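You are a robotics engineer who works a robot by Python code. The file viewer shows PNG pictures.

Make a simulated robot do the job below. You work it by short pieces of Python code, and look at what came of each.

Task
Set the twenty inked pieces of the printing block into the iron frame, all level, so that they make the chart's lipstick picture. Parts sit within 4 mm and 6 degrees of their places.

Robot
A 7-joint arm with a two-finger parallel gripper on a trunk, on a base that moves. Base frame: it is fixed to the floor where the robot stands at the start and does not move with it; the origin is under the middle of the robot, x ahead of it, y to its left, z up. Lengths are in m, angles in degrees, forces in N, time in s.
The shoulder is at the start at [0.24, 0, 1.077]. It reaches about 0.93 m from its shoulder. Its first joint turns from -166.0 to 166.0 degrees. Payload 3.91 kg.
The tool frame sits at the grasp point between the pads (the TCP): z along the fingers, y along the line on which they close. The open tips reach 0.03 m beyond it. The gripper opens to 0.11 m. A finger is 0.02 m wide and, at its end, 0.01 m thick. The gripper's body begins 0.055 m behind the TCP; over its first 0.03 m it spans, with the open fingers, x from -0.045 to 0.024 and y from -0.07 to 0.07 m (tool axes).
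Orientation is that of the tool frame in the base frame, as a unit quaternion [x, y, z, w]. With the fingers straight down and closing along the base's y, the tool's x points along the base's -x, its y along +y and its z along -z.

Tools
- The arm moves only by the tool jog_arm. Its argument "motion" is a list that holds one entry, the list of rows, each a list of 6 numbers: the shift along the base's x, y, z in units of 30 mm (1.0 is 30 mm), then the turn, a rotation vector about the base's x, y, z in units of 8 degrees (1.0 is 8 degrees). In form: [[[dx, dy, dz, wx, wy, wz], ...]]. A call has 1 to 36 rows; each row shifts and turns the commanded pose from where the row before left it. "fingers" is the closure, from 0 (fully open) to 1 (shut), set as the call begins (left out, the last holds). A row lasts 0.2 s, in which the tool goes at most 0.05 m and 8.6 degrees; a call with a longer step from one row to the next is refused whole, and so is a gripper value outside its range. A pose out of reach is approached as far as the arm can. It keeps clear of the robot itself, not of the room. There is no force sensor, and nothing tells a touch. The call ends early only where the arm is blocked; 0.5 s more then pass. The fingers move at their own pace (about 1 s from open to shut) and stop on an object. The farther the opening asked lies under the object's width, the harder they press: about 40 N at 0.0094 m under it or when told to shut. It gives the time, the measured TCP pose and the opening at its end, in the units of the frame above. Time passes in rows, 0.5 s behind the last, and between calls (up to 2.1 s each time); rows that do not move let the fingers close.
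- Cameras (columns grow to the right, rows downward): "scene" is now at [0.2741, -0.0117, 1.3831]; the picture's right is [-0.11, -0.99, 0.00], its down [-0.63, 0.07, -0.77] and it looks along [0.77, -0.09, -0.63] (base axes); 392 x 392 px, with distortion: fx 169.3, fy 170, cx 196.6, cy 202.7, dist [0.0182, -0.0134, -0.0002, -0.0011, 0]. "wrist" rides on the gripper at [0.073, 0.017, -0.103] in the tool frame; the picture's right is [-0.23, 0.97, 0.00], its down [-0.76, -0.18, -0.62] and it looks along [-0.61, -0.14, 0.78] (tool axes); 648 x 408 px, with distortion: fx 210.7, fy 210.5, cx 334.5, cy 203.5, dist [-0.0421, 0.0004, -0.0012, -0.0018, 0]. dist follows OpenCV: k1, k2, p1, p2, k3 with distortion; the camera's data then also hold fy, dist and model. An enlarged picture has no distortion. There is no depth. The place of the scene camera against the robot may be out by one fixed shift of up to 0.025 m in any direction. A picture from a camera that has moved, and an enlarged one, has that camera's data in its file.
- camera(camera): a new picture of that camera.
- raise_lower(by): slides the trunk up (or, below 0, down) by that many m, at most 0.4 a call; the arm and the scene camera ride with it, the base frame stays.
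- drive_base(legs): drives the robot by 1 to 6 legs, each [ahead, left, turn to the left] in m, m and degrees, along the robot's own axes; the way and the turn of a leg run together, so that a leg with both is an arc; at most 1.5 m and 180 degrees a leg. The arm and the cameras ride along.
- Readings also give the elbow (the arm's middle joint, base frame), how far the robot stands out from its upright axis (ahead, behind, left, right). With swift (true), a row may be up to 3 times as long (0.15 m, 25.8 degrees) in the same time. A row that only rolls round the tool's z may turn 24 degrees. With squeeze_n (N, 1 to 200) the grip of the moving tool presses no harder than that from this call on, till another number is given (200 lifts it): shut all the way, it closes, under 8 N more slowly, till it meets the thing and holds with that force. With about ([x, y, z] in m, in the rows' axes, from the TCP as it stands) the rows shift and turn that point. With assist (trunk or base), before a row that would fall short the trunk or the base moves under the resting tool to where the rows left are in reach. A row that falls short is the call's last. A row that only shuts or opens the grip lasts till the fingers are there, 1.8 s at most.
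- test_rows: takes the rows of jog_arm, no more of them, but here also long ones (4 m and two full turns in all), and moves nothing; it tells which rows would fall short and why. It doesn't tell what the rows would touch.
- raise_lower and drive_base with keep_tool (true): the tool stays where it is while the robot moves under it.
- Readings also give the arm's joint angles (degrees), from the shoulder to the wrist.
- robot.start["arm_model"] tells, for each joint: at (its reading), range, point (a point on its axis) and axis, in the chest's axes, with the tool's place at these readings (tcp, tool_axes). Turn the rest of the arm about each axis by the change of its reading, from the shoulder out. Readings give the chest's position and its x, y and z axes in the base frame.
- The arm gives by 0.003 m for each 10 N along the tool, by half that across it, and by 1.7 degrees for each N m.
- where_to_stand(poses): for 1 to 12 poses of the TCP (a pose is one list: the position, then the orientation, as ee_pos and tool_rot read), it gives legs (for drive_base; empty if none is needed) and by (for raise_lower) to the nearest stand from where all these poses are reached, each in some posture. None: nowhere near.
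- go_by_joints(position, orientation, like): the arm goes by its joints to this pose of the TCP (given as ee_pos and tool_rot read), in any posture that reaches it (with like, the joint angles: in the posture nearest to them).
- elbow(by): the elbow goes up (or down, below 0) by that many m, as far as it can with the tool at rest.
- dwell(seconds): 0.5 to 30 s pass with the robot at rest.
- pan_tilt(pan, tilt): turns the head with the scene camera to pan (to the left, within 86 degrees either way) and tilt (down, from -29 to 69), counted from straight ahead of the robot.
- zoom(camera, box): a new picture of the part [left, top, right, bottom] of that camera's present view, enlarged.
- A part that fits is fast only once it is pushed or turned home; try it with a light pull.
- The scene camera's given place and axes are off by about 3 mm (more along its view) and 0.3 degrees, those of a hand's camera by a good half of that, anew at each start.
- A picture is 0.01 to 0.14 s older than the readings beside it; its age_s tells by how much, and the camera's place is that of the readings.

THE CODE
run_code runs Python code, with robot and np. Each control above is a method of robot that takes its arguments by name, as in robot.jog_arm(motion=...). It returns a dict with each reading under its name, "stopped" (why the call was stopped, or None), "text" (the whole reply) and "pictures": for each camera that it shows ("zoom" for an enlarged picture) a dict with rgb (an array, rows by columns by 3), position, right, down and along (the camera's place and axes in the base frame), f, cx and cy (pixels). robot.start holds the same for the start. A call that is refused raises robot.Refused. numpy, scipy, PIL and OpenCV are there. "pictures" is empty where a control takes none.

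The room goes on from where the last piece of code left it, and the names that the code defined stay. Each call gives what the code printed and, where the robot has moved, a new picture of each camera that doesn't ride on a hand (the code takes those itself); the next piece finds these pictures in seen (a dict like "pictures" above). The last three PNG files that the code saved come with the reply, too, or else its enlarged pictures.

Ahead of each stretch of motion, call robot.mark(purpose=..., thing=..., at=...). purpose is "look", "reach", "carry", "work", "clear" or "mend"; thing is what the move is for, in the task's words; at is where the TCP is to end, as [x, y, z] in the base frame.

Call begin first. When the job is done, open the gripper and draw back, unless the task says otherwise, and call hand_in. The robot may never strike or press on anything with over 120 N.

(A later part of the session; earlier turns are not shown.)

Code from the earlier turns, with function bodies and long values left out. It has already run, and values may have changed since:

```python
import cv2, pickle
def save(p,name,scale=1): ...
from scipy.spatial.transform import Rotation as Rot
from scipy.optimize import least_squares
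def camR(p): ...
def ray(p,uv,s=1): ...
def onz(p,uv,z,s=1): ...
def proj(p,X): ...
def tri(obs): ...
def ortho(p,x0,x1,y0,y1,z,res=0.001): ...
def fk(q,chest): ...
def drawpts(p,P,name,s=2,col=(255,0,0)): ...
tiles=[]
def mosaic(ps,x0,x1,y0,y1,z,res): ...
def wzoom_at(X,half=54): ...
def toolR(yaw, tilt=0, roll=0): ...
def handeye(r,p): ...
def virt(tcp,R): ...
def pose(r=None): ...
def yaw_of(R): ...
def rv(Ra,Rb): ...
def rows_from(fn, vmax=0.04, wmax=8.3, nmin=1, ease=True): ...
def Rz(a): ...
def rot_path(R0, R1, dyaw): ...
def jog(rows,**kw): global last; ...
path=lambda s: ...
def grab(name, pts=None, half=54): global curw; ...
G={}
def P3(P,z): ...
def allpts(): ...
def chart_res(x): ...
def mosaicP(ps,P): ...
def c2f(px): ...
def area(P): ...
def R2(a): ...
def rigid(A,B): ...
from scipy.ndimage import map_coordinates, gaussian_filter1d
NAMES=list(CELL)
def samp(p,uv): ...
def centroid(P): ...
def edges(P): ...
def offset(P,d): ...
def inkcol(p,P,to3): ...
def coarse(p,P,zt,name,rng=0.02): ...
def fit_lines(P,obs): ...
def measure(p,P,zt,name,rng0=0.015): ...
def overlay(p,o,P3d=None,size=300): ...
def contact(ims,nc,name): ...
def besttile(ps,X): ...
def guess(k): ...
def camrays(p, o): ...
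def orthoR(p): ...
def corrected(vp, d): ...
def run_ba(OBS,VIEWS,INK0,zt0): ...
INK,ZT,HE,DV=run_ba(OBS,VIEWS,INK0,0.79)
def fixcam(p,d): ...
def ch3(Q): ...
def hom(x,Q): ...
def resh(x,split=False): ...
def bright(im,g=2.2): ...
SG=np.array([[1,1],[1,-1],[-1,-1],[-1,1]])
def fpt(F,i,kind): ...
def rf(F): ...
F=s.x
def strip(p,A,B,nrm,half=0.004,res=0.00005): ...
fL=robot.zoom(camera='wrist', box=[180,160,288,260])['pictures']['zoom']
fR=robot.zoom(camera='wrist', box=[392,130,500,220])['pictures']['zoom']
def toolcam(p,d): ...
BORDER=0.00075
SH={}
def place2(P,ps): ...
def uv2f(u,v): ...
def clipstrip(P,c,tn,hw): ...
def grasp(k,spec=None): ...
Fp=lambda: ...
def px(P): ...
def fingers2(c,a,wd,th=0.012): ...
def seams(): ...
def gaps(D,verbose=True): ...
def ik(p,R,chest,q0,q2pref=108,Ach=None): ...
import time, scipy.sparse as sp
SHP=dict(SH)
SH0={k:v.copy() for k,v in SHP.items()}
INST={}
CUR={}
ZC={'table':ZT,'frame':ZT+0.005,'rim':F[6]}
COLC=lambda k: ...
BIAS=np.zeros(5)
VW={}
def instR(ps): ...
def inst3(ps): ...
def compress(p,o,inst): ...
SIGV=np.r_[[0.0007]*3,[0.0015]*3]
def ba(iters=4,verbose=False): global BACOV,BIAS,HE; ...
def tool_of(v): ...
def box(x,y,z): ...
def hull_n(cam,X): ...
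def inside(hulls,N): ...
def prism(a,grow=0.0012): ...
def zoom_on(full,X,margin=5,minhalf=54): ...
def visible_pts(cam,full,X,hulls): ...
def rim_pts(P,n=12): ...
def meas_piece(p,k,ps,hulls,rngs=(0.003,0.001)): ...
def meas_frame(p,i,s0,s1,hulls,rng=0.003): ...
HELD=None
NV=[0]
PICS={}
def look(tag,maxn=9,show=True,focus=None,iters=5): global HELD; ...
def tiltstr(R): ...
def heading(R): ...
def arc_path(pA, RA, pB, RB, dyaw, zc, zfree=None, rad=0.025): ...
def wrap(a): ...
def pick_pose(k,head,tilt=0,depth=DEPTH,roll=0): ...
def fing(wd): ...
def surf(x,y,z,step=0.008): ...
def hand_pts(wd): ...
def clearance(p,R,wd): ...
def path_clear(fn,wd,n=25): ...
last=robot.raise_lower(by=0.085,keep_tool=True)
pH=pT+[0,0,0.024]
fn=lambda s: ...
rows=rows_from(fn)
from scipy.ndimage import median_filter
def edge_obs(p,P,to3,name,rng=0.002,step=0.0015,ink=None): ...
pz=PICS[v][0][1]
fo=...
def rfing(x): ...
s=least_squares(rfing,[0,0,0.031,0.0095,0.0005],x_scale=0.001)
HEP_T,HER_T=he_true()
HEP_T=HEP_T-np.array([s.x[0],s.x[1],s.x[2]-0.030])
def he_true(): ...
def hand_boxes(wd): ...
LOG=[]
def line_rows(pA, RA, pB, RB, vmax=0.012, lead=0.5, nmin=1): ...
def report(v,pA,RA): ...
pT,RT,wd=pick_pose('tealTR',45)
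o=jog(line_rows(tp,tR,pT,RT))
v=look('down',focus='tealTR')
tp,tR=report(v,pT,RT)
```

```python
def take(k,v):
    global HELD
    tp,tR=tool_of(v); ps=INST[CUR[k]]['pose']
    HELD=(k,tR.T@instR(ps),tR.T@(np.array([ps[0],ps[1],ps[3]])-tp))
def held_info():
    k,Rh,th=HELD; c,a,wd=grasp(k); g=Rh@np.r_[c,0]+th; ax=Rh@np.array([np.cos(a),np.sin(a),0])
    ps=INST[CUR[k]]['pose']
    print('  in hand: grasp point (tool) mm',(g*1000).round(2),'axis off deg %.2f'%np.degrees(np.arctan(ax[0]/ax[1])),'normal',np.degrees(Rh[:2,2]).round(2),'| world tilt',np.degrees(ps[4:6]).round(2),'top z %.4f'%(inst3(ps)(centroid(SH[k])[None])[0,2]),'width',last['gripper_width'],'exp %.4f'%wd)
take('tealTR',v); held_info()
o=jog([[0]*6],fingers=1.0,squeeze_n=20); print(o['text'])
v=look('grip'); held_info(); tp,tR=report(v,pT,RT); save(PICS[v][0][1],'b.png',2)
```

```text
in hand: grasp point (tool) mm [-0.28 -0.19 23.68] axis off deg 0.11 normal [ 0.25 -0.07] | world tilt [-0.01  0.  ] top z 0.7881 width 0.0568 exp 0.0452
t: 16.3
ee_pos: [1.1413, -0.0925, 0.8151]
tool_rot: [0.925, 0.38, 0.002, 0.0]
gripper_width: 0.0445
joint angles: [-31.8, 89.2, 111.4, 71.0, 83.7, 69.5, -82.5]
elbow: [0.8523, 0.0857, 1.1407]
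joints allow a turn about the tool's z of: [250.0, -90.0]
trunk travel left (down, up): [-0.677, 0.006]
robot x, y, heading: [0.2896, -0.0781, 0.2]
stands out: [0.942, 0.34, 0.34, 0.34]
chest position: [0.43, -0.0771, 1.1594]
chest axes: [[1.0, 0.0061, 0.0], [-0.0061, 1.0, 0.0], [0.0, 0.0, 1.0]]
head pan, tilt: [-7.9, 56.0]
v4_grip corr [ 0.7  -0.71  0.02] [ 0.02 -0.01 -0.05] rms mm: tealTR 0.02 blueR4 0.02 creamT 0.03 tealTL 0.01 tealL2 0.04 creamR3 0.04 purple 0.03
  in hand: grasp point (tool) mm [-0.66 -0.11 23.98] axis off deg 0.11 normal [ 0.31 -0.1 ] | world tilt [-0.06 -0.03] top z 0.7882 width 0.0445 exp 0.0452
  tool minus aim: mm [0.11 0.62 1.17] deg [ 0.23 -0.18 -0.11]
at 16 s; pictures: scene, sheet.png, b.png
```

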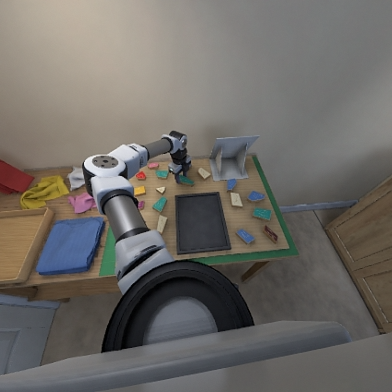

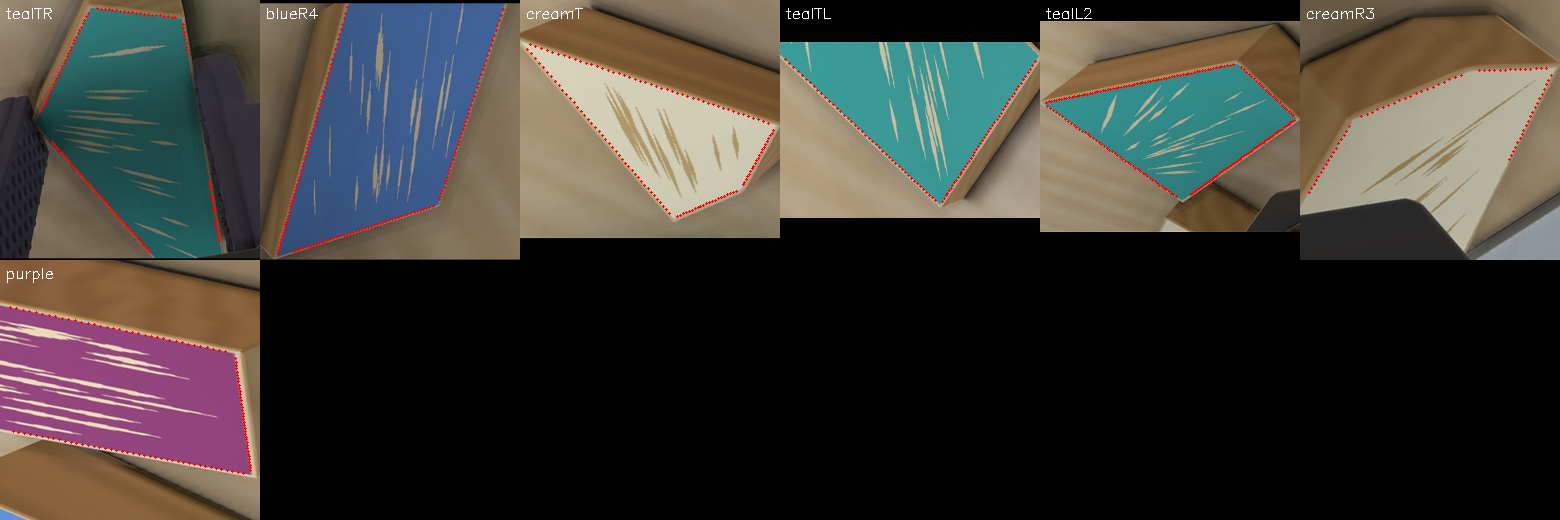

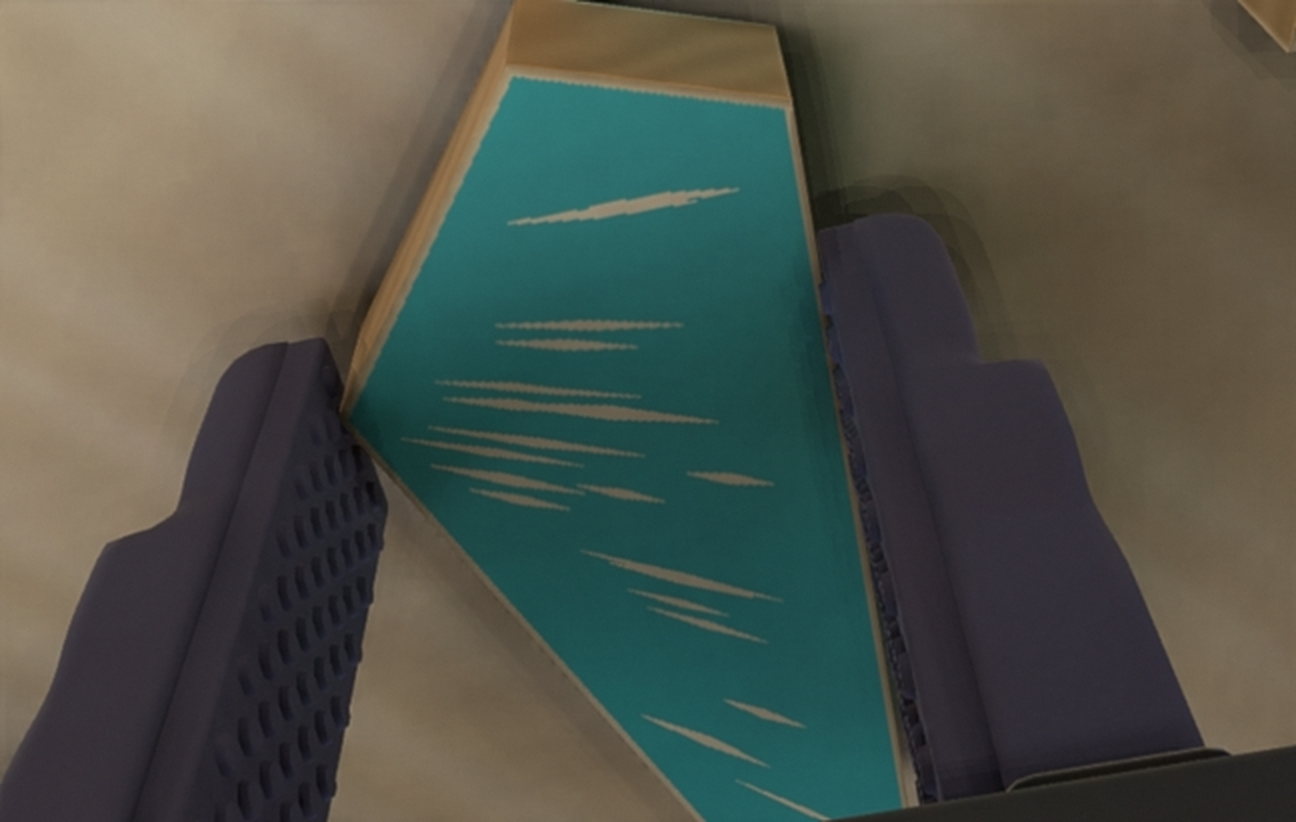

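```python
import inspect
ba_src=None
_ba_old=ba
GAUGE=True
def ba(iters=4,verbose=False):
    global HE,BIAS,BACOV
    ks=list(SHP); voff=np.cumsum([0]+[len(SHP[k]) for k in ks]); vo=dict(zip(ks,voff)); nv=voff[-1]
    ins=list(INST); ii={n:i for i,n in enumerate(ins)}; vs=list(VW); cl=list(ZC)
    oS=0; oI=2*nv; oV=oI+6*len(ins); oH=oV+6*len(vs); oZ=oH+6; oB=oZ+len(cl); n=oB+5
    x=np.concatenate([np.vstack([SHP[k] for k in ks]).ravel()]+[INST[a]['pose'] for a in ins]+[VW[v]['d'] for v in vs]+[HE,[ZC[c] for c in cl],BIAS])
    L=[(j,ii[a],vo[INST[a]['k']]+e,vo[INST[a]['k']]+(e+1)%len(SHP[INST[a]['k']]),COLC(INST[a]['k']),r_,pxs,sig) for j,v in enumerate(vs) for a,e,r_,pxs,sig in VW[v]['obs']]
    jv,ji,j0,j1,jc=[np.array([l[c] for l in L]) for c in range(5)]; RY=np.array([l[5] for l in L]); PX=np.array([l[6] for l in L]); SIG=np.array([l[7] for l in L])
    C0=np.array([VW[v]['c'] for v in vs])[jv]; RR=np.array([VW[v]['R'] for v in vs])[jv]; isw=np.array([not VW[v]['scene'] for v in vs])[jv]*1.0
    cols=np.c_[oS+2*j0,oS+2*j0+1,oS+2*j1,oS+2*j1+1,oI+6*ji[:,None]+np.arange(6),oV+6*jv[:,None]+np.arange(6),oB+jc]
    def f(Y):
        d=Y[:,10:16]; c=C0+np.einsum('nij,nj->ni',RR,d[:,:3]); r_=np.einsum('nij,nj->ni',RR,Rot.from_rotvec(d[:,3:]).apply(RY))
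        Ri=(Rot.from_rotvec(np.c_[Y[:,8:10],0*Y[:,0]])*Rot.from_rotvec(np.c_[0*Y[:,:2],Y[:,6]])).inv()
        cl_=Ri.apply(c-Y[:,[4,5,7]]); rl=Ri.apply(r_); lam=-cl_[:,2]/rl[:,2]; X=cl_[:,:2]+rl[:,:2]*lam[:,None]
        t=Y[:,2:4]-Y[:,0:2]; t/=np.linalg.norm(t,axis=1)[:,None]; nn=np.c_[-t[:,1],t[:,0]]
        dist=np.sum((X-Y[:,0:2])*nn,1); pxm=lam*PX*np.sqrt(1+(np.sum(rl[:,:2]*nn,1)/rl[:,2])**2)
        sg=np.sqrt((SIG*pxm*np.where(isw>0,1,1.5))**2+np.where(jc==3,0.00012,0.00002)**2)
        return (dist-Y[:,16]*pxm)/sg,dist
    pr=[]; S0_=np.vstack([SH0[k] for k in ks]).ravel()
    for a in range(2*nv): pr.append(([a],[1],S0_[a],0.0004))
    for a in ins:
        o_=oI+6*ii[a]; c_=INST[a]['cls']
        for b in range(3): pr.append(([o_+b],[1],x[o_+b],(0.0003 if b<2 else 0.003) if c_=='table' else 0.05))
        if c_ in ZC and not INST[a].get('free'):
            pr.append(([o_+3,oZ+cl.index(c_)],[1,-1],0,0.00005))
            for b in (4,5): pr.append(([o_+b],[1],0,0.0003))
        else:
            pr.append(([o_+3],[1],x[o_+3],0.01))
            for b in (4,5): pr.append(([o_+b],[1],0,0.03))
    for j,v in enumerate(vs):
        sg=np.r_[[0.015]*3,[0.005]*3] if VW[v]['scene'] else SIGV*VW[v].get('loose',1)*[2,2,2,1,1,1]
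        for b in range(6): pr.append(([oV+6*j+b],[1],0,sg[b]))
    for b in range(6): pr.append(([oH+b],[1],0,0.0015 if b<3 else 0.003))
    for b in range(len(cl)): pr.append(([oZ+b],[1],x[oZ+b],0.00005 if cl[b]=='table' else 0.01))
    for b in range(5): pr.append(([oB+b],[1],0,0.4))
    A=sp.csr_matrix((np.concatenate([np.array(p_[1])/p_[3] for p_ in pr]),(np.concatenate([[i]*len(p_[0]) for i,p_ in enumerate(pr)]),np.concatenate([p_[0] for p_ in pr]))),shape=(len(pr),n)); bb=np.array([p_[2]/p_[3] for p_ in pr])
    for it in range(iters):
        Y=x[cols]; Y[:,10:16]+=isw[:,None]*x[oH:oH+6]; r0,dist=f(Y); Jv=np.zeros(Y.shape)
        for c in range(17):
            Y2=Y.copy(); Y2[:,c]+=1e-7; Jv[:,c]=(f(Y2)[0]-r0)/1e-7
        wt=1/np.sqrt(1+(r0/2.0)**2)
        if it<2: wt=np.where(jv==len(vs)-1,1/np.sqrt(1+(r0/(40 if it==0 else 8))**2),wt)
        allc=np.c_[cols,np.tile(oH+np.arange(6),(len(L),1))]; allv=np.c_[Jv,Jv[:,10:16]*isw[:,None]]*wt[:,None]
        J=sp.csr_matrix((allv.ravel(),(np.repeat(np.arange(len(L)),23),allc.ravel())),shape=(len(L),n))
        H_=(J.T@J+A.T@A); g_=J.T@(r0*wt)+A.T@(A@x-bb); sc=1/np.sqrt(H_.diagonal()); Hs=(sp.diags(sc)@H_@sp.diags(sc)).toarray()
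        cf=cho_factor(Hs); x=x-sc*cho_solve(cf,g_*sc)
    Y=x[cols]; Y[:,10:16]+=isw[:,None]*x[oH:oH+6]; r0,dist=f(Y)
    for k in ks: SHP[k]=x[2*vo[k]:2*vo[k]+2*len(SHP[k])].reshape(-1,2).copy()
    for a in ins: INST[a]['pose']=x[oI+6*ii[a]:oI+6*ii[a]+6].copy()
    for j,v in enumerate(vs): VW[v]['d']=x[oV+6*j:oV+6*j+6].copy(); VW[v]['res']=(r0[jv==j],dist[jv==j])
    HE=x[oH:oH+6].copy(); BIAS=x[oB:oB+5].copy()
    for b,c in enumerate(cl): ZC[c]=x[oZ+b]
    for k in NAMES: SH[k]=SHP[k]
    if verbose: print('ZC',{c:round(float(z_),5) for c,z_ in ZC.items()},'HE',(HE[:3]*1000).round(2),np.degrees(HE[3:]).round(3),'bias',BIAS.round(2),'rms',np.sqrt(np.mean((r0*wt)**2)).round(2))
from scipy.linalg import cho_factor, cho_solve
def frame2():
    # the frame's own axes from its fitted outline: centre and turn
    P=inst3(INST['frame']['pose'])(SHP['frame'])[:,:2]; th,t,e=rigid(SH0['frame'],P); return np.r_[t,th]
def to_frame(X):
    f=frame2(); return (X[:,:2]-f[:2])@R2(f[2])
def outline_f(k,b=None): return to_frame(inst3(INST[CUR[k]]['pose'])(offset(SH[k],BORDER if b is None else b)))
def place_pose(k,off,ztop):
    # off: shift of the piece's middle (frame axes) and turn from its place on the chart
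    f=frame2(); c=centroid(SH[k]); Rp=Rz(np.degrees(f[2]+off[2])); cw=np.r_[R2(f[2])@(c+off[:2])+f[:2],ztop]
    _,Rh,th=HELD; Rt=Rp@Rh.T; tp_=cw-Rp@np.r_[c,0]
    return tp_-Rt@th,Rt
def piece_off(k):
    f=frame2(); ps=INST[CUR[k]]['pose']; c=centroid(SH[k]); X=inst3(ps)(c[None])
    return np.r_[to_frame(X)[0]-c,np.radians(wrap(np.degrees(ps[2]-f[2])))],X[0,2]
def show_off(k):
    o,z_=piece_off(k); print('  %s off mm'%k,(o[:2]*1000).round(2),'deg %.2f'%np.degrees(o[2]),'top z %.4f'%z_,'tilt',np.degrees(INST[CUR[k]]['pose'][4:6]).round(2))
ba(3,True)
k='tealTR'; tp,tR=tool_of(v)
pB,RB=place_pose(k,np.array([-0.0015,0.0015,0]),0.807)
fn=arc_path(tp,tR,pB,RB,wrap(heading(RB)-heading(tR)),0.862,zfree=0.843); rows=rows_from(fn,vmax=0.03)
print(pB,heading(RB),len(rows),path_clear(fn,0.05),robot.test_rows(motion=[rows])['text'])
robot.mark(purpose='carry', thing='teal piece to the far right corner of the frame', at=place_pose(k,np.zeros(3),0.793)[0].tolist())
o=jog(rows); print(o['ee_pos'],o['joint angles'],o['gripper_width'])
v=look('over'); held_info(); tp,tR=report(v,pB,RB); show_off(k); save(VW[v]['full'],'a.png',1.5); save(PICS[v][0][1],'b.png',2)
```

```text
ZC {'table': 0.78816, 'frame': 0.79331, 'rim': 0.78275} HE [ 1.83 -1.07 -0.85] [ 0.04   0.011 -0.113] bias [-0.15 -0.27 -0.06  0.    0.11] rms 0.34
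[ 1.0026 -0.1838  0.831 ] 88.08692502977729 9 [0.088 0.078] every row is in reach
[1.0052, -0.1814, 0.8332] [-35.0, 96.3, 113.4, 103.1, 89.1, 65.9, -154.5] 0.0443
v5_over corr [-0.19  1.37  0.51] [-0.02 -0.01  0.04] rms mm: tealTR 0.02 creamR3 0.05 frame 0.00
  in hand: grasp point (tool) mm [-0.65 -0.11 23.88] axis off deg 0.08 normal [0.25 0.11] | world tilt [-0.1   0.04] top z 0.8063 width 0.0443 exp 0.0452
  tool minus aim: mm [ 2.67  2.03 -0.82] deg [-0.16 -0.16 -0.09]
  tealTR off mm [1.05 3.88] deg 0.05 top z 0.8063 tilt [-0.1   0.04]
at 19 s; pictures: scene, sheet.png, a.png, b.png
```

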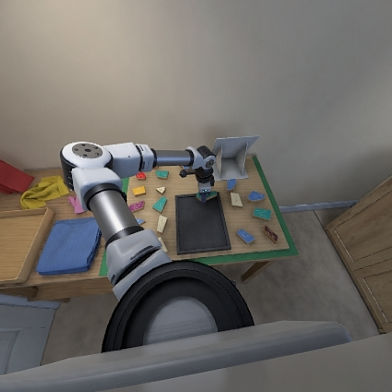

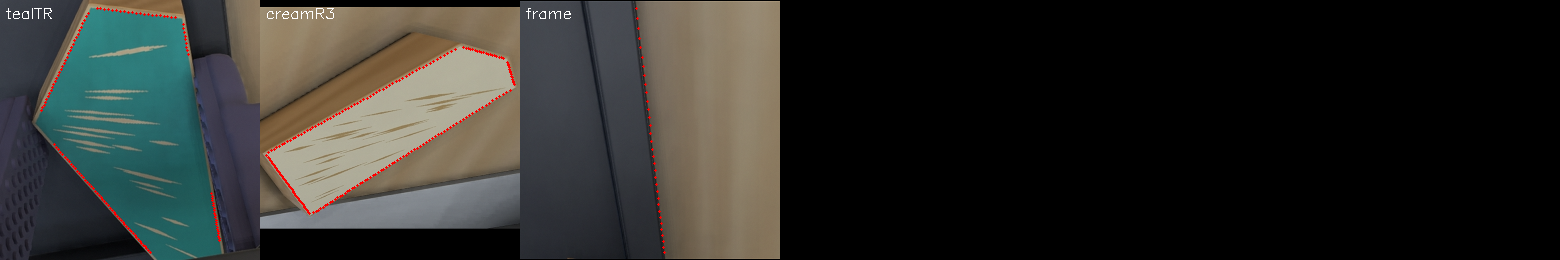

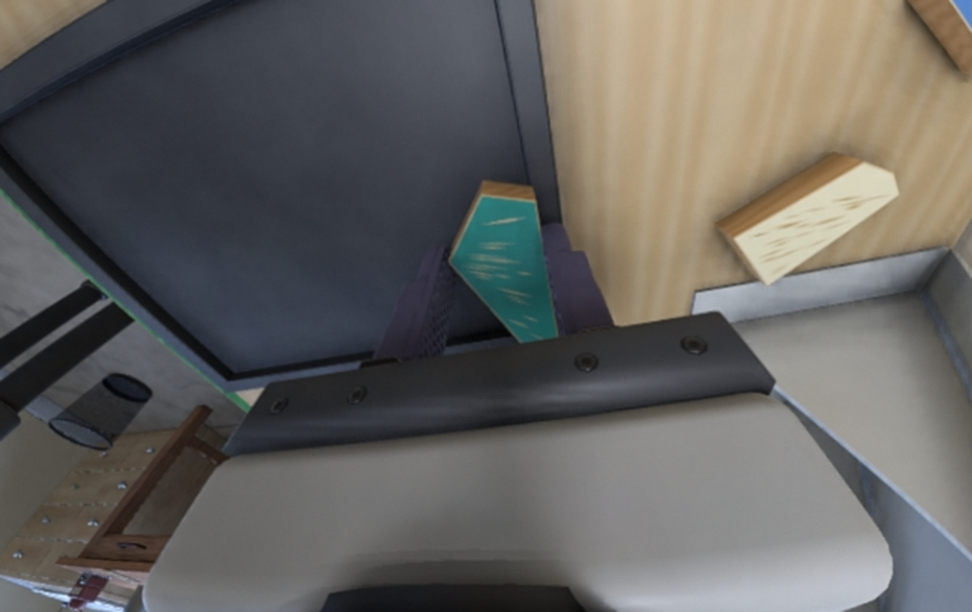

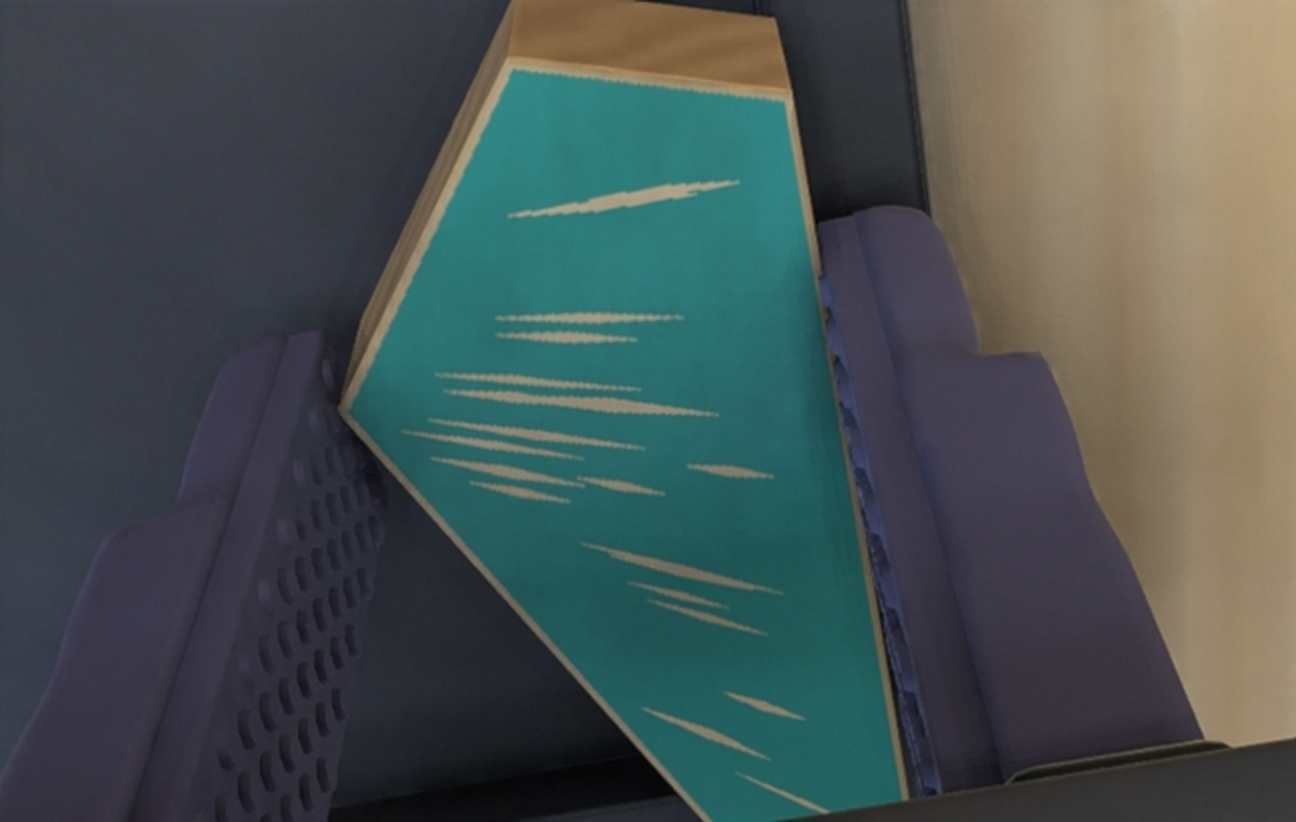

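```python
full=robot.camera(camera='wrist')['pictures']['wrist']; print(full['position'],VW[v]['c'],full['age_s'])
print(np.abs(cv2.GaussianBlur(full['rgb'].astype(float)-VW[v]['full']['rgb'],(0,0),1)).max())
dv=VW[v]['d']+HE; cam=fixcam(full,dv)
ims=[]
for i,(s0,s1) in [(0,(0.08,0.3)),(1,(0.5,0.75)),(1,(0.75,0.95)),(2,(0.1,0.4)),(2,(0.6,0.9)),(3,(0.1,0.35))]:
    A=fpt(F,i,'it'); B=fpt(F,(i+1)%4,'it'); d=(B-A); nrm=np.array([-d[1],d[0],0])/np.linalg.norm(d)
    if (nrm[:2]@((A+B)[:2]/2-F[:2]))<0: nrm=-nrm
    X=np.array([A+s_*d+nrm*o_ for s_ in (s0,s1) for o_ in (-0.015,0.015)])
    p=fixcam(zoom_on(full,X),dv)
    col,ok,T=strip(p,A+s0*d,A+s1*d,nrm,0.02); im=cv2.resize(bright(col,2.0),(800,240))
    for tt in (0,F[5]): cv2.line(im,(int((tt+0.02)/0.00005),0),(int((tt+0.02)/0.00005),40),(255,0,0),1)
    dd=A-cam['position']
    cv2.putText(im,'e%d tan %.2f'%(i,dd@nrm/-dd[2]),(5,20),0,0.6,(255,255,255),2); ims.append(im)
contact(ims,2,'a.png')
```

```text
[ 1.0251 -0.1116  0.9357] [ 1.0251 -0.1116  0.9357] 0.027
15.169418626281173
at 19 s; pictures: a.png
```

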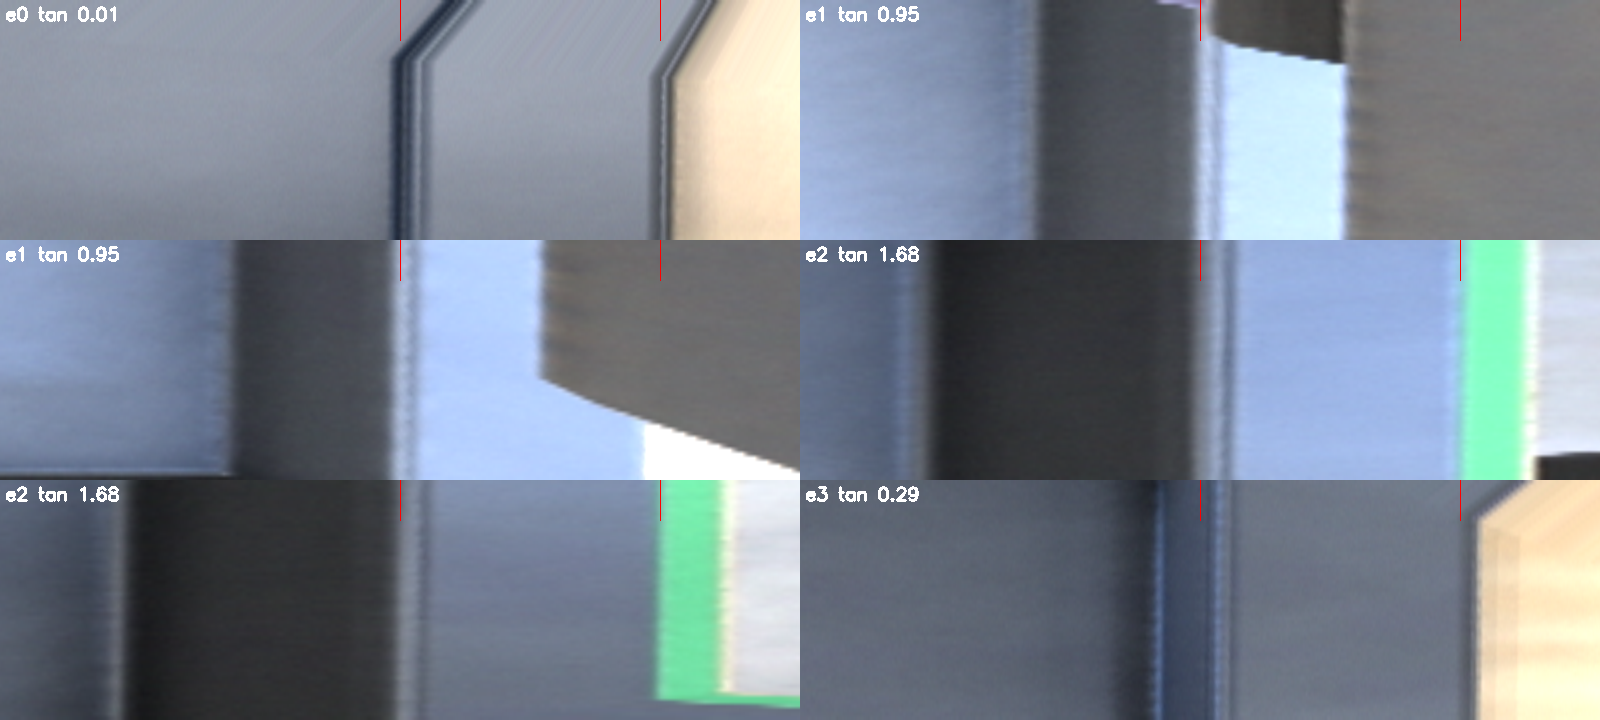

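```python
RHO=0.0012
SHP['frame']=SG*(np.array([F[3],F[4]])+F[5]+0.0004-RHO); SHP['fwall']=SG*np.array([0.1303,0.0955]); SHP['ffloor']=SHP['fwall'].copy()
FK=['frame','fwall','ffloor']
for k_ in FK: SH0[k_]=SHP[k_].copy()
ps=INST['frame']['pose'].copy(); ZC['rim']=0.7827-RHO; ZC['floor']=0.7738
for k_,c_ in zip(FK,['rim','rim','floor']): INST[k_]=dict(k=k_,cls=c_,pose=np.r_[ps[:3],ZC[c_],0,0])
COLC=lambda k: 0 if k.startswith('cream') else 1 if k=='maroon' else 2 if k=='yellow' else 3 if k=='frame' else 5 if k=='fwall' else 6 if k=='ffloor' else 4
BIAS=np.r_[BIAS,0,0]
def ba(iters=4,verbose=False):
    global HE,BIAS,BAINFO
    ks=list(SHP); voff=np.cumsum([0]+[len(SHP[k]) for k in ks]); vo=dict(zip(ks,voff)); nv=voff[-1]
    ins=list(INST); ii={n:i for i,n in enumerate(ins)}; vs=list(VW); cl=list(ZC)
    oS=0; oI=2*nv; oV=oI+6*len(ins); oH=oV+6*len(vs); oZ=oH+6; oB=oZ+len(cl); n=oB+len(BIAS)
    x=np.concatenate([np.vstack([SHP[k] for k in ks]).ravel()]+[INST[a]['pose'] for a in ins]+[VW[v]['d'] for v in vs]+[HE,[ZC[c] for c in cl],BIAS])
    L=[(j,ii[a],vo[INST[a]['k']]+e,vo[INST[a]['k']]+(e+1)%len(SHP[INST[a]['k']]),COLC(INST[a]['k']),r_,pxs,sig) for j,v in enumerate(vs) for a,e,r_,pxs,sig in VW[v]['obs']]
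    jv,ji,j0,j1,jc=[np.array([l[c] for l in L]) for c in range(5)]; RY=np.array([l[5] for l in L]); PX=np.array([l[6] for l in L]); SIG=np.array([l[7] for l in L])
    C0=np.array([VW[v]['c'] for v in vs])[jv]; RR=np.array([VW[v]['R'] for v in vs])[jv]; isw=np.array([not VW[v]['scene'] for v in vs])[jv]*1.0
    cols=np.c_[oS+2*j0,oS+2*j0+1,oS+2*j1,oS+2*j1+1,oI+6*ji[:,None]+np.arange(6),oV+6*jv[:,None]+np.arange(6),oB+jc]
    def f(Y):
        d=Y[:,10:16]; c=C0+np.einsum('nij,nj->ni',RR,d[:,:3]); r_=np.einsum('nij,nj->ni',RR,Rot.from_rotvec(d[:,3:]).apply(RY))
        Ri=(Rot.from_rotvec(np.c_[Y[:,8:10],0*Y[:,0]])*Rot.from_rotvec(np.c_[0*Y[:,:2],Y[:,6]])).inv()
        cl_=Ri.apply(c-Y[:,[4,5,7]]); rl=Ri.apply(r_); lam=-cl_[:,2]/rl[:,2]; X=cl_[:,:2]+rl[:,:2]*lam[:,None]
        t=Y[:,2:4]-Y[:,0:2]; t/=np.linalg.norm(t,axis=1)[:,None]; nn=np.c_[-t[:,1],t[:,0]]
        sec=np.sqrt(1+(np.sum(rl[:,:2]*nn,1)/rl[:,2])**2)
        dist=np.sum((X-Y[:,0:2])*nn,1)-np.where(jc==3,RHO*sec,0); pxm=lam*PX*sec
        sg=np.sqrt((SIG*pxm*np.where(isw>0,1,1.5))**2+np.where((jc==3)|(jc>4),0.0001*sec,0.00002)**2)
        return (dist-Y[:,16]*pxm)/sg,dist-Y[:,16]*pxm
    pr=[]; S0_=np.vstack([SH0[k] for k in ks]).ravel()
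    for a in range(2*nv): pr.append(([a],[1],S0_[a],0.0004 if a<2*vo['frame'] else 0.005))
    for k in FK:
        for i in range(1,4):
            for b in range(2): pr.append(([2*(vo[k]+i)+b,2*vo[k]+b],[SG[i][b],-1],0,0.00001))
        if k!='frame':
            for b in range(3): pr.append(([oI+6*ii[k]+b,oI+6*ii['frame']+b],[1,-1],0,0.00001 if b<2 else 0.00005))
    for b in range(2): pr.append(([2*vo['fwall']+b,2*vo['ffloor']+b],[1,-1],0,0.0001))
    pr.append(([2*vo['frame'],2*vo['ffloor'],2*vo['frame']+1,2*vo['ffloor']+1],[1,-1,-1,1],0,0.00005))
    for a in ins:
        o_=oI+6*ii[a]; c_=INST[a]['cls']
        for b in range(3): pr.append(([o_+b],[1],x[o_+b],(0.0003 if b<2 else 0.003) if c_=='table' else 0.05))
        if c_ in ZC and not INST[a].get('free'):
            pr.append(([o_+3,oZ+cl.index(c_)],[1,-1],0,0.00005 if a!='fwall' else 0.0005))
            for b in (4,5): pr.append(([o_+b],[1],0,0.0003))
        else:
            pr.append(([o_+3],[1],x[o_+3],0.01))
            for b in (4,5): pr.append(([o_+b],[1],0,0.03))
    for j,v in enumerate(vs):
        sg=np.r_[[0.015]*3,[0.005]*3] if VW[v]['scene'] else SIGV*VW[v].get('loose',1)*[2,2,2,1,1,1]
        for b in range(6): pr.append(([oV+6*j+b],[1],0,sg[b]))
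    for b in range(6): pr.append(([oH+b],[1],0,0.0015 if b<3 else 0.003))
    for b in range(len(cl)): pr.append(([oZ+b],[1],x[oZ+b],0.00005 if cl[b]=='table' else 0.01))
    for b in range(len(BIAS)): pr.append(([oB+b],[1],0,0.4))
    A=sp.csr_matrix((np.concatenate([np.array(p_[1])/p_[3] for p_ in pr]),(np.concatenate([[i]*len(p_[0]) for i,p_ in enumerate(pr)]),np.concatenate([p_[0] for p_ in pr]))),shape=(len(pr),n)); bb=np.array([p_[2]/p_[3] for p_ in pr])
    for it in range(iters):
        Y=x[cols]; Y[:,10:16]+=isw[:,None]*x[oH:oH+6]; r0,dist=f(Y); Jv=np.zeros(Y.shape)
        for c in range(17):
            Y2=Y.copy(); Y2[:,c]+=1e-7; Jv[:,c]=(f(Y2)[0]-r0)/1e-7
        wt=1/np.sqrt(1+(r0/2.0)**2)
        if it<2: wt=np.where(jv==len(vs)-1,1/np.sqrt(1+(r0/(40 if it==0 else 8))**2),wt)
        allc=np.c_[cols,np.tile(oH+np.arange(6),(len(L),1))]; allv=np.c_[Jv,Jv[:,10:16]*isw[:,None]]*wt[:,None]
        J=sp.csr_matrix((allv.ravel(),(np.repeat(np.arange(len(L)),23),allc.ravel())),shape=(len(L),n))
        H_=(J.T@J+A.T@A); g_=J.T@(r0*wt)+A.T@(A@x-bb); sc=1/np.sqrt(H_.diagonal()); Hs=(sp.diags(sc)@H_@sp.diags(sc)).toarray()
        cf=cho_factor(Hs); x=x-sc*cho_solve(cf,g_*sc)
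    Y=x[cols]; Y[:,10:16]+=isw[:,None]*x[oH:oH+6]; r0,dist=f(Y)
    for k in ks: SHP[k]=x[2*vo[k]:2*vo[k]+2*len(SHP[k])].reshape(-1,2).copy()
    for a in ins: INST[a]['pose']=x[oI+6*ii[a]:oI+6*ii[a]+6].copy()
    for j,v in enumerate(vs): VW[v]['d']=x[oV+6*j:oV+6*j+6].copy(); VW[v]['res']=(r0[jv==j],dist[jv==j])
    HE=x[oH:oH+6].copy(); BIAS=x[oB:oB+len(BIAS)].copy()
    for b,c in enumerate(cl): ZC[c]=x[oZ+b]
    for k in NAMES: SH[k]=SHP[k]
    BAINFO=(cf,sc,{a:oI+6*ii[a] for a in ins},n)
    if verbose: print('ZC',{c:round(float(z_),5) for c,z_ in ZC.items()},'HE',(HE[:3]*1000).round(2),np.degrees(HE[3:]).round(3),'bias',BIAS.round(2),'rms',np.sqrt(np.mean((r0*wt)**2)).round(2),'\n frame',INST['frame']['pose'][:3].round(5),'outer',((SHP['frame'][0]+RHO)*2000).round(2),'wall',(SHP['fwall'][0]*2000).round(2),'floor',(SHP['ffloor'][0]*2000).round(2),'zwall',INST['fwall']['pose'][3].round(5))
def frame2(): return INST['frame']['pose'][:3].copy()
def meas_fedge(p,kind,i,s0,s1,hulls,rng=0.002):
    P=SHP[kind]; to3=inst3(INST[kind]['pose']); t,n,L=edges(P); Rf=instR(INST[kind]['pose'])
    d=to3(P[i][None])[0]-p['position']; tn=(d@Rf[:,:2])@n[i]/-d[2]; sec=np.sqrt(1+tn*tn)
    if kind=='frame':
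        if not 0.06<tn<2: return None
    elif not 0.45<tn<2.2: return None
    ds=0.00005; rng=rng*max(1,sec/1.3); T=np.arange(-rng-0.0015,rng+0.0015,ds)+(RHO*sec if kind=='frame' else 0); ss=np.arange(s0,s1,0.002)
    Q=P[i]+ss[:,None,None,None]*t[i]+T[None,:,None,None]*n[i]+np.array([-0.0006,0,0.0006])[None,None,:,None]*t[i]
    uv=proj(p,to3(Q.reshape(-1,2))).reshape(Q.shape); col,ok=samp(p,uv); col=col.mean(2); ok=ok.all((1,2)); uv=uv[:,:,1]; out=[]
    for j in range(len(ss)):
        if not ok[j]: continue
        pxm=np.linalg.norm(uv[j,-1]-uv[j,0])/(T[-1]-T[0]); c=col[j]; lum=c.sum(1)/3
        sig=gaussian_filter1d({'frame':c[:,0]+c[:,1]-1.3*c[:,2],'fwall':lum,'ffloor':-lum}[kind],max(1,0.7/pxm/ds))
        g_=np.gradient(sig); pad=30; g2=g_[pad:-pad]
        if kind=='fwall':
            pk=np.where((g2[1:-1]>g2[:-2])&(g2[1:-1]>=g2[2:])&(g2[1:-1]>0.6*g2.max()))[0]
            if not len(pk): continue
            m=pk[0]+1+pad
        else: m=int(np.argmax(g2))+pad
        h=int(np.clip(2.0/pxm/ds,6,28)); lo,hi=sig[m-h],sig[m+h]
        if hi-lo<(14 if kind=='frame' else 7): continue
        if kind=='frame' and c[max(0,m-h-6),0]>c[max(0,m-h-6),2]+8: continue
        if kind!='frame' and (c[m-h,0]>c[m-h,2]+10 or c[m+h,0]>c[m+h,2]+10): continue
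        cr=np.interp((lo+hi)/2,np.maximum.accumulate(sig[m-h:m+h+1]),np.arange(m-h,m+h+1)); a=int(cr); u=uv[j,a]+(cr-a)*(uv[j,a+1]-uv[j,a])
        out.append((i,u[0],u[1],T[0]+cr*ds,ss[j]))
    if len(out)<8: return None
    o=np.array(out); o=o[~inside(hulls,(o[:,1:3]-[p['cx'],p['cy']])/p['f'])]
    if len(o)<8: return None
    o2=fit_lines(P,o)[1]
    return o2 if len(o2)>=max(8,0.5*len(o)) else None
def frame_obs(v,full,cam,hulls,d,pics,rng=0.002):
    P=SHP['fwall']; t,n,L=edges(P); to3=inst3(INST['fwall']['pose']); Rf=instR(INST['fwall']['pose'])
    for i in range(4):
        dd=to3(P[i][None])[0]-cam['position']; tn=(dd@Rf[:,:2])@n[i]/-dd[2]
        if not -0.03<tn<2.2: continue
        nseg=3 if L[i]>0.2 else 2; B=np.linspace(0.006,L[i]-0.006,nseg+1)
        for s0,s1 in zip(B[:-1],B[1:]):
            ss=np.linspace(s0,s1,20); X=np.vstack([to3(P[i]+ss[:,None]*t[i]+o_*n[i]) for o_ in (0.014,0,-0.009*max(tn,0))]); vis=visible_pts(cam,full,X,hulls)
            if vis.reshape(3,-1).sum(1).max()<6: continue
            p=zoom_on(full,X[vis]); q=fixcam(p,d)
            for kind in FK:
                e=0.012 if kind=='frame' else 0
                o=meas_fedge(q,kind,i,s0+e,s1+e,hulls,rng)
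                if o is not None: VW[v]['obs']+=compress(p,o,kind); pics.append((kind,p,o))
for vv in ['w1','w2','w3']:
    dv=VW[vv]['d']+HE; tp_,tR_=tool_of(vv); cam=fixcam(G[vv]['full'],dv); hulls=[hull_n(cam,b@tR_.T+tp_) for b in hand_boxes(0.11)]
    for key,p in G[vv]['z'].items():
        if not key.startswith('fe'): continue
        i=int(key[2]); L=edges(SHP['fwall'])[2][i]
        for kind in FK:
            o=meas_fedge(fixcam(p,dv),kind,i,0.01,L-0.01,hulls)
            if o is not None: VW[vv]['obs']+=compress(p,o,kind); print(vv,kind,i,len(o),(o[:,3].mean()*1000).round(2),end=' | ')
for p in tiles:
    for i in range(4):
        for kind in FK:
            o=meas_fedge(fixcam(p,VW['s1']['d']),kind,i,0.01,edges(SHP['fwall'])[2][i]-0.01,[])
            if o is not None and len(o)>30: VW['s1']['obs']+=compress(p,o,kind); print('s1',kind,i,len(o),(o[:,3].mean()*1000).round(2),end=' | ')
VW[v]['obs']=[o for o in VW[v]['obs'] if o[0]!='frame']
tp,tR=tool_of(v); dv=VW[v]['d']+HE; cam=fixcam(full,dv); hulls=[hull_n(cam,b@tR.T+tp) for b in hand_boxes(0.0445)]+[hull_n(cam,prism(CUR[k],0.003))]
pics=[]; frame_obs(v,full,cam,hulls,dv,pics); print([(a,int(o[0,0]),len(o),(o[:,3].mean()*1000).round(2)) for a,p,o in pics])
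ba(6,True); show_off(k)
for vv in VW:
    r0,dist=VW[vv]['res']; nm=np.array([o[0] for o in VW[vv]['obs']]); print(vv,[(a,(dist[nm==a]*1000).round(2).tolist()) for a in FK if (nm==a).any()])
```

```text
w1 frame 0 31 1.71 | w1 fwall 0 46 0.37 | w1 ffloor 0 46 -0.08 | w1 frame 1 87 2.22 | w1 fwall 1 88 0.85 | w1 ffloor 1 89 0.2 | w2 frame 2 54 2.91 | w2 fwall 2 55 1.74 | w2 ffloor 2 55 0.83 | w2 frame 3 80 2.08 | s1 frame 0 82 2.06 | s1 fwall 0 75 0.77 | s1 ffloor 0 75 0.15 | s1 frame 0 82 1.96 | s1 fwall 0 75 0.66 | s1 ffloor 0 75 0.07 | s1 frame 3 98 2.19 | s1 frame 3 100 2.13 | s1 frame 0 57 1.72 | s1 fwall 0 63 0.42 | s1 ffloor 0 63 -0.2 | s1 frame 1 53 1.48 | s1 frame 0 57 1.81 | s1 fwall 0 63 0.51 | s1 ffloor 0 63 -0.1 | s1 frame 1 121 1.61 | s1 frame 1 77 1.72 | s1 frame 1 35 1.69 | s1 frame 1 35 1.68 | [('frame', 0, 33, np.float64(1.26)), ('fwall', 1, 21, np.float64(0.41)), ('ffloor', 1, 19, np.float64(-0.55)), ('fwall', 1, 16, np.float64(0.67)), ('ffloor', 1, 16, np.float64(-0.44)), ('fwall', 1, 42, np.float64(0.69)), ('ffloor', 1, 42, np.float64(-0.48)), ('frame', 2, 45, np.float64(3.23)), ('fwall', 2, 43, np.float64(1.67)), ('ffloor', 2, 45, np.float64(0.48)), ('frame', 2, 34, np.float64(3.26)), ('fwall', 2, 38, np.float64(2.01)), ('ffloor', 2, 40, np.float64(0.6)), ('frame', 3, 8, np.float64(1.98))]
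ZC {'table': 0.78816, 'frame': 0.79331, 'rim': 0.78169, 'floor': 0.77389} HE [ 1.75 -1.17 -1.04] [ 0.034  0.014 -0.123] bias [-0.16 -0.27 -0.06  0.18  0.11  0.1   0.2 ] rms 0.36 
 frame [ 0.8968 -0.1555 -0.0337] outer [288.14 217.91] wall [261.24 191.22] floor [261.23 191.01] zwall 0.7825
  tealTR off mm [1.56 3.43] deg -0.04 top z 0.8065 tilt [-0.1   0.09]
s1 [('frame', [0.17, 0.19, 0.07, 0.09, 0.06, 0.07, 0.08, 0.07, -0.21, -0.21, -0.03, -0.01, -0.12, -0.12, -0.01, 0.04, 0.04, 0.07, -0.02, -0.03, -0.04, -0.05]), ('fwall', [0.16, 0.19, 0.04, 0.1, -0.24, -0.22, -0.16, -0.11]), ('ffloor', [0.19, 0.24, 0.13, 0.14, -0.18, -0.19, -0.08, -0.09])]
w1 [('frame', [0.02, 0.04, 0.01, -0.07]), ('fwall', [-0.03, -0.01, -0.09, -0.05]), ('ffloor', [0.02, 0.02, 0.34, 0.2])]
w2 [('frame', [0.07, 0.02, -0.04, -0.04]), ('fwall', [0.12, 0.13]), ('ffloor', [-0.22, -0.25])]
w3 []
v2_hover []
v3_down []
v4_grip []
v5_over [('frame', [0.03, -0.05, 0.07, -0.03, -0.02, -0.12, -0.0, -0.0]), ('fwall', [-0.03, -0.05, 0.12, 0.15, 0.1, 0.11, -0.17, -0.23, 0.05, -0.02]), ('ffloor', [-0.07, -0.06, -0.03, -0.04, -0.1, -0.15, 0.13, 0.08, 0.15, 0.03])]
at 19 s; pictures: 227_zoom.png, 228_zoom.png, 229_zoom.png
```

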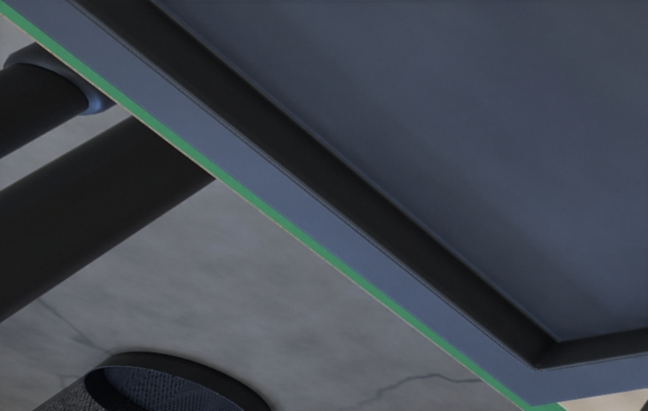

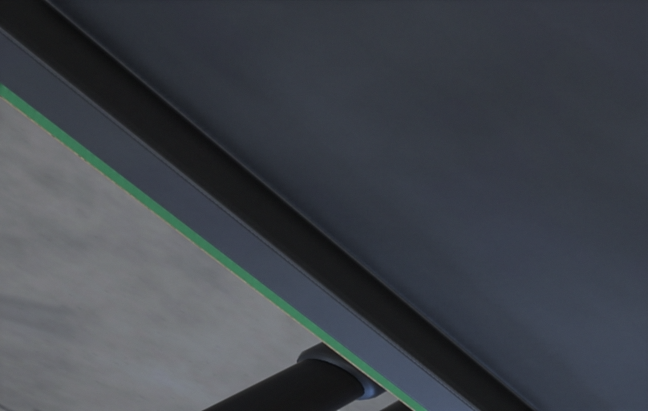

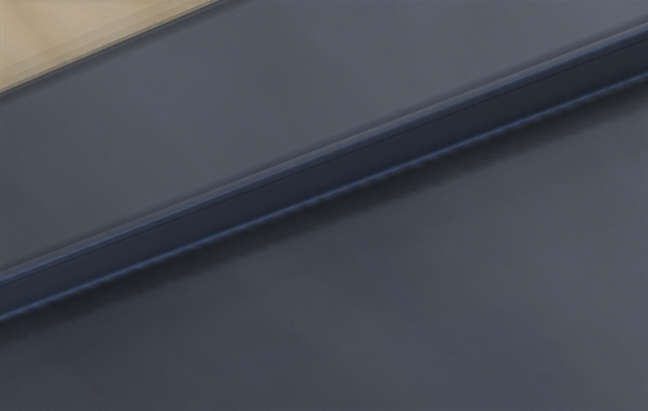

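```python
def look(tag,maxn=9,show=True,focus=None,iters=5,rngs=(0.003,0.001)):
    global HELD
    NV[0]+=1; v='v%d_%s'%(NV[0],tag)
    full=robot.camera(camera='wrist')['pictures']['wrist']
    VW[v]=dict(c=np.array(full['position']),R=orthoR(full),d=np.zeros(6),obs=[],scene=False,read=last,full=full)
    tp,tR=tool_of(v); cam=fixcam(full,HE); wd=last['gripper_width']
    hand=[hull_n(cam,b@tR.T+tp) for b in hand_boxes(wd)]; hulls=list(hand); pics=[]
    if HELD is not None:
        k,Rh,th=HELD; Rp=tR@Rh; t_=tR@th+tp; yaw=np.arctan2(Rp[1,0],Rp[0,0]); tl=Rot.from_matrix(Rp@Rz(-np.degrees(yaw))).as_rotvec()
        a=k+'@'+v; INST[a]=dict(k=k,cls='held',pose=np.r_[t_[:2],yaw,t_[2],tl[:2]]); CUR[k]=a
        hulls.append(hull_n(cam,prism(a,0.002)))
    cands=[]
    for k in NAMES:
        a=CUR[k]; X=inst3(INST[a]['pose'])(rim_pts(SHP[k])); held=INST[a]['cls']=='held'
        vis=visible_pts(cam,full,X,hand if held else hulls); d=X.mean(0)-cam['position']; dist=np.linalg.norm(d)
        if vis.mean()>0.25 and -d[2]/dist>0.35: cands.append((0 if held or k==focus else dist/(0.5+0.5*vis.mean()),a,k,X[vis],held))
    cands.sort(key=lambda c:c[0]); cands=cands[:maxn]
    zs=[zoom_on(full,c[3],margin=7) for c in cands]
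    def measure_all(d,rngs):
        VW[v]['obs']=[]; pics.clear()
        for (sc,a,k,X,held),p in zip(cands,zs):
            o=meas_piece(fixcam(p,d),k,INST[a]['pose'],hand if held else hulls,rngs)
            if o is None or len(o)<10: continue
            VW[v]['obs']+=compress(p,o,a); pics.append((k,p,o))
    # first pass on the pieces' whole faces (safe among close seams), second pass on their edges
    dsh=coarse_shift([(fixcam(p,HE),c[2],INST[c[1]]['pose']) for c,p in zip(cands,zs) if not c[4]],hulls)
    VW[v]['d'][:3]=VW[v]['R'].T@np.r_[-dsh,0]
    if HELD is not None: INST[CUR[HELD[0]]]['pose'][:2]-=dsh
    measure_all(VW[v]['d']+HE,(0.002,0.001))
    if VW[v]['obs']: ba(3)
    inframe=[hull_n(cam,prism(CUR[k],0.002)) for k in NAMES if INST[CUR[k]]['cls']=='frame']
    measure_all(VW[v]['d']+HE,(0.0012,0.0008))
    frame_obs(v,full,fixcam(full,VW[v]['d']+HE),hulls+inframe,VW[v]['d']+HE,pics)
    PICS[v]=pics
    ba(iters)
    tp,tR=tool_of(v)
    if HELD is not None:
        ps=INST[CUR[HELD[0]]]['pose']; HELD=(HELD[0],tR.T@instR(ps),tR.T@(np.array([ps[0],ps[1],ps[3]])-tp))
    r0,dist=VW[v]['res']; names=np.array([o[0] for o in VW[v]['obs']])
    print(v,'corr',((VW[v]['R']@VW[v]['d'][:3])*1000).round(2),np.degrees(VW[v]['R']@VW[v]['d'][3:]).round(2),'rms mm:',' '.join('%s %.2f'%(a.split('@')[0],1000*np.sqrt(np.mean(dist[names==a]**2))) for a in dict.fromkeys(names)))
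    if show:
        ims=[]
        for k,p,o in [q for q in pics if q[0] not in FK][:12]:
            im=overlay(p,o,size=240); cv2.putText(im,k,(5,18),0,0.5,(255,255,255),1); ims.append(im)
        if ims: contact(ims,6,'sheet.png')
    return v
def coarse_shift(items,hulls,rng=0.004,res=0.0004):
    # the common sideways shift (base axes) that best lays the ink outlines on the picture
    n=int(rng/res); tot=np.zeros((2*n+1,2*n+1))
    for p,k,ps in items:
        P=inst3(ps)(SHP[k])[:,:2]; lo=P.min(0)-rng-0.003; hi=P.max(0)+rng+0.003
        XX,YY=np.meshgrid(np.arange(lo[0],hi[0],res),np.arange(lo[1],hi[1],res),indexing='ij')
        uv=proj(p,np.c_[XX.ravel(),YY.ravel(),np.full(XX.size,ps[3])]).reshape(XX.shape+(2,)); col,ok=samp(p,uv)
        mk=np.zeros(p['rgb'].shape[:2],np.uint8)
        for h in hulls:
            if h is not None: cv2.fillConvexPoly(mk,np.clip(h.reshape(-1,2)*p['f']+[p['cx'],p['cy']],-20000,20000).astype(np.int32),1)
        ok&=mk[np.clip(uv[...,1].astype(int),0,mk.shape[0]-1),np.clip(uv[...,0].astype(int),0,mk.shape[1]-1)]==0
        T=np.zeros(XX.shape,np.uint8); cv2.fillPoly(T,[np.round(((P-lo)/res)[:,::-1]*16).astype(np.int32)],1,shift=4)
        core=(cv2.erode(T,np.ones((13,13)))>0)&ok
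        if core.sum()<40: continue
        ink=np.median(col[core],0); ang=np.degrees(np.arccos(np.clip(col@ink/np.linalg.norm(ink)/(np.linalg.norm(col,axis=2)+1e-6),-1,1)))
        m=(ang<(2.2 if k.startswith('cream') else 7))&(np.linalg.norm(col,axis=2)<1.7*np.linalg.norm(ink))&(np.linalg.norm(col,axis=2)>0.5*np.linalg.norm(ink))
        m=np.where(ok,m*2.0-1,0).astype(np.float32)
        K=np.ones((9,9)); Tm=(T-cv2.erode(T,K)).astype(np.float32)-(cv2.dilate(T,K)-T).astype(np.float32)
        tot+=cv2.matchTemplate(m,Tm[n:-n,n:-n],cv2.TM_CCORR)
    if tot.max()<=0: return np.zeros(2)
    i,j=np.unravel_index(np.argmax(tot),tot.shape); return np.array([i-n,j-n])*res
def steps(pA,RA,wps):
    # rows through a few way poses, one row each
    rows=[]
    for pB,RB in wps:
        rows.append(list(map(float,np.r_[(pB-pA)/0.03,np.degrees(rv(RA,RB))/8]))); pA,RA=pB,RB
    return rows
tp,tR=tool_of(v); pB,RB=place_pose(k,np.array([-0.0012,0.0012,0]),0.7950)
up=lambda p,z_:np.r_[p[:2],z_]
o=jog(steps(tp,tR,[(up(pB,tp[2]-0.001),RB),(up(pB,tp[2]-0.005),RB),(pB,RB)])); print(o['ee_pos'],o['joint angles'],o['gripper_width'], (pB-tp)*1000)
v=look('low'); held_info(); tp,tR=report(v,pB,RB); show_off(k)
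```

```text
[1.0031, -0.187, 0.821] [-34.2, 95.3, 114.5, 103.0, 90.3, 65.1, -155.4] 0.0443 [ -2.8845  -2.1794 -11.4909]
v6_low corr [-0.13  1.01  0.05] [ 0.03  0.02 -0.07] rms mm: tealTR 0.00 creamR3 0.01 frame 0.03 ffloor 0.05 fwall 0.15
  in hand: grasp point (tool) mm [-0.65 -0.11 23.89] axis off deg 0.08 normal [0.25 0.12] | world tilt [-0.09  0.09] top z 0.7949 width 0.0443 exp 0.0452
  tool minus aim: mm [-0.43 -1.74 -0.16] deg [-0.09  0.07 -0.07]
  tealTR off mm [-1.63 -0.59] deg -0.07 top z 0.7949 tilt [-0.09  0.09]
at 20 s; pictures: scene, sheet.png
```

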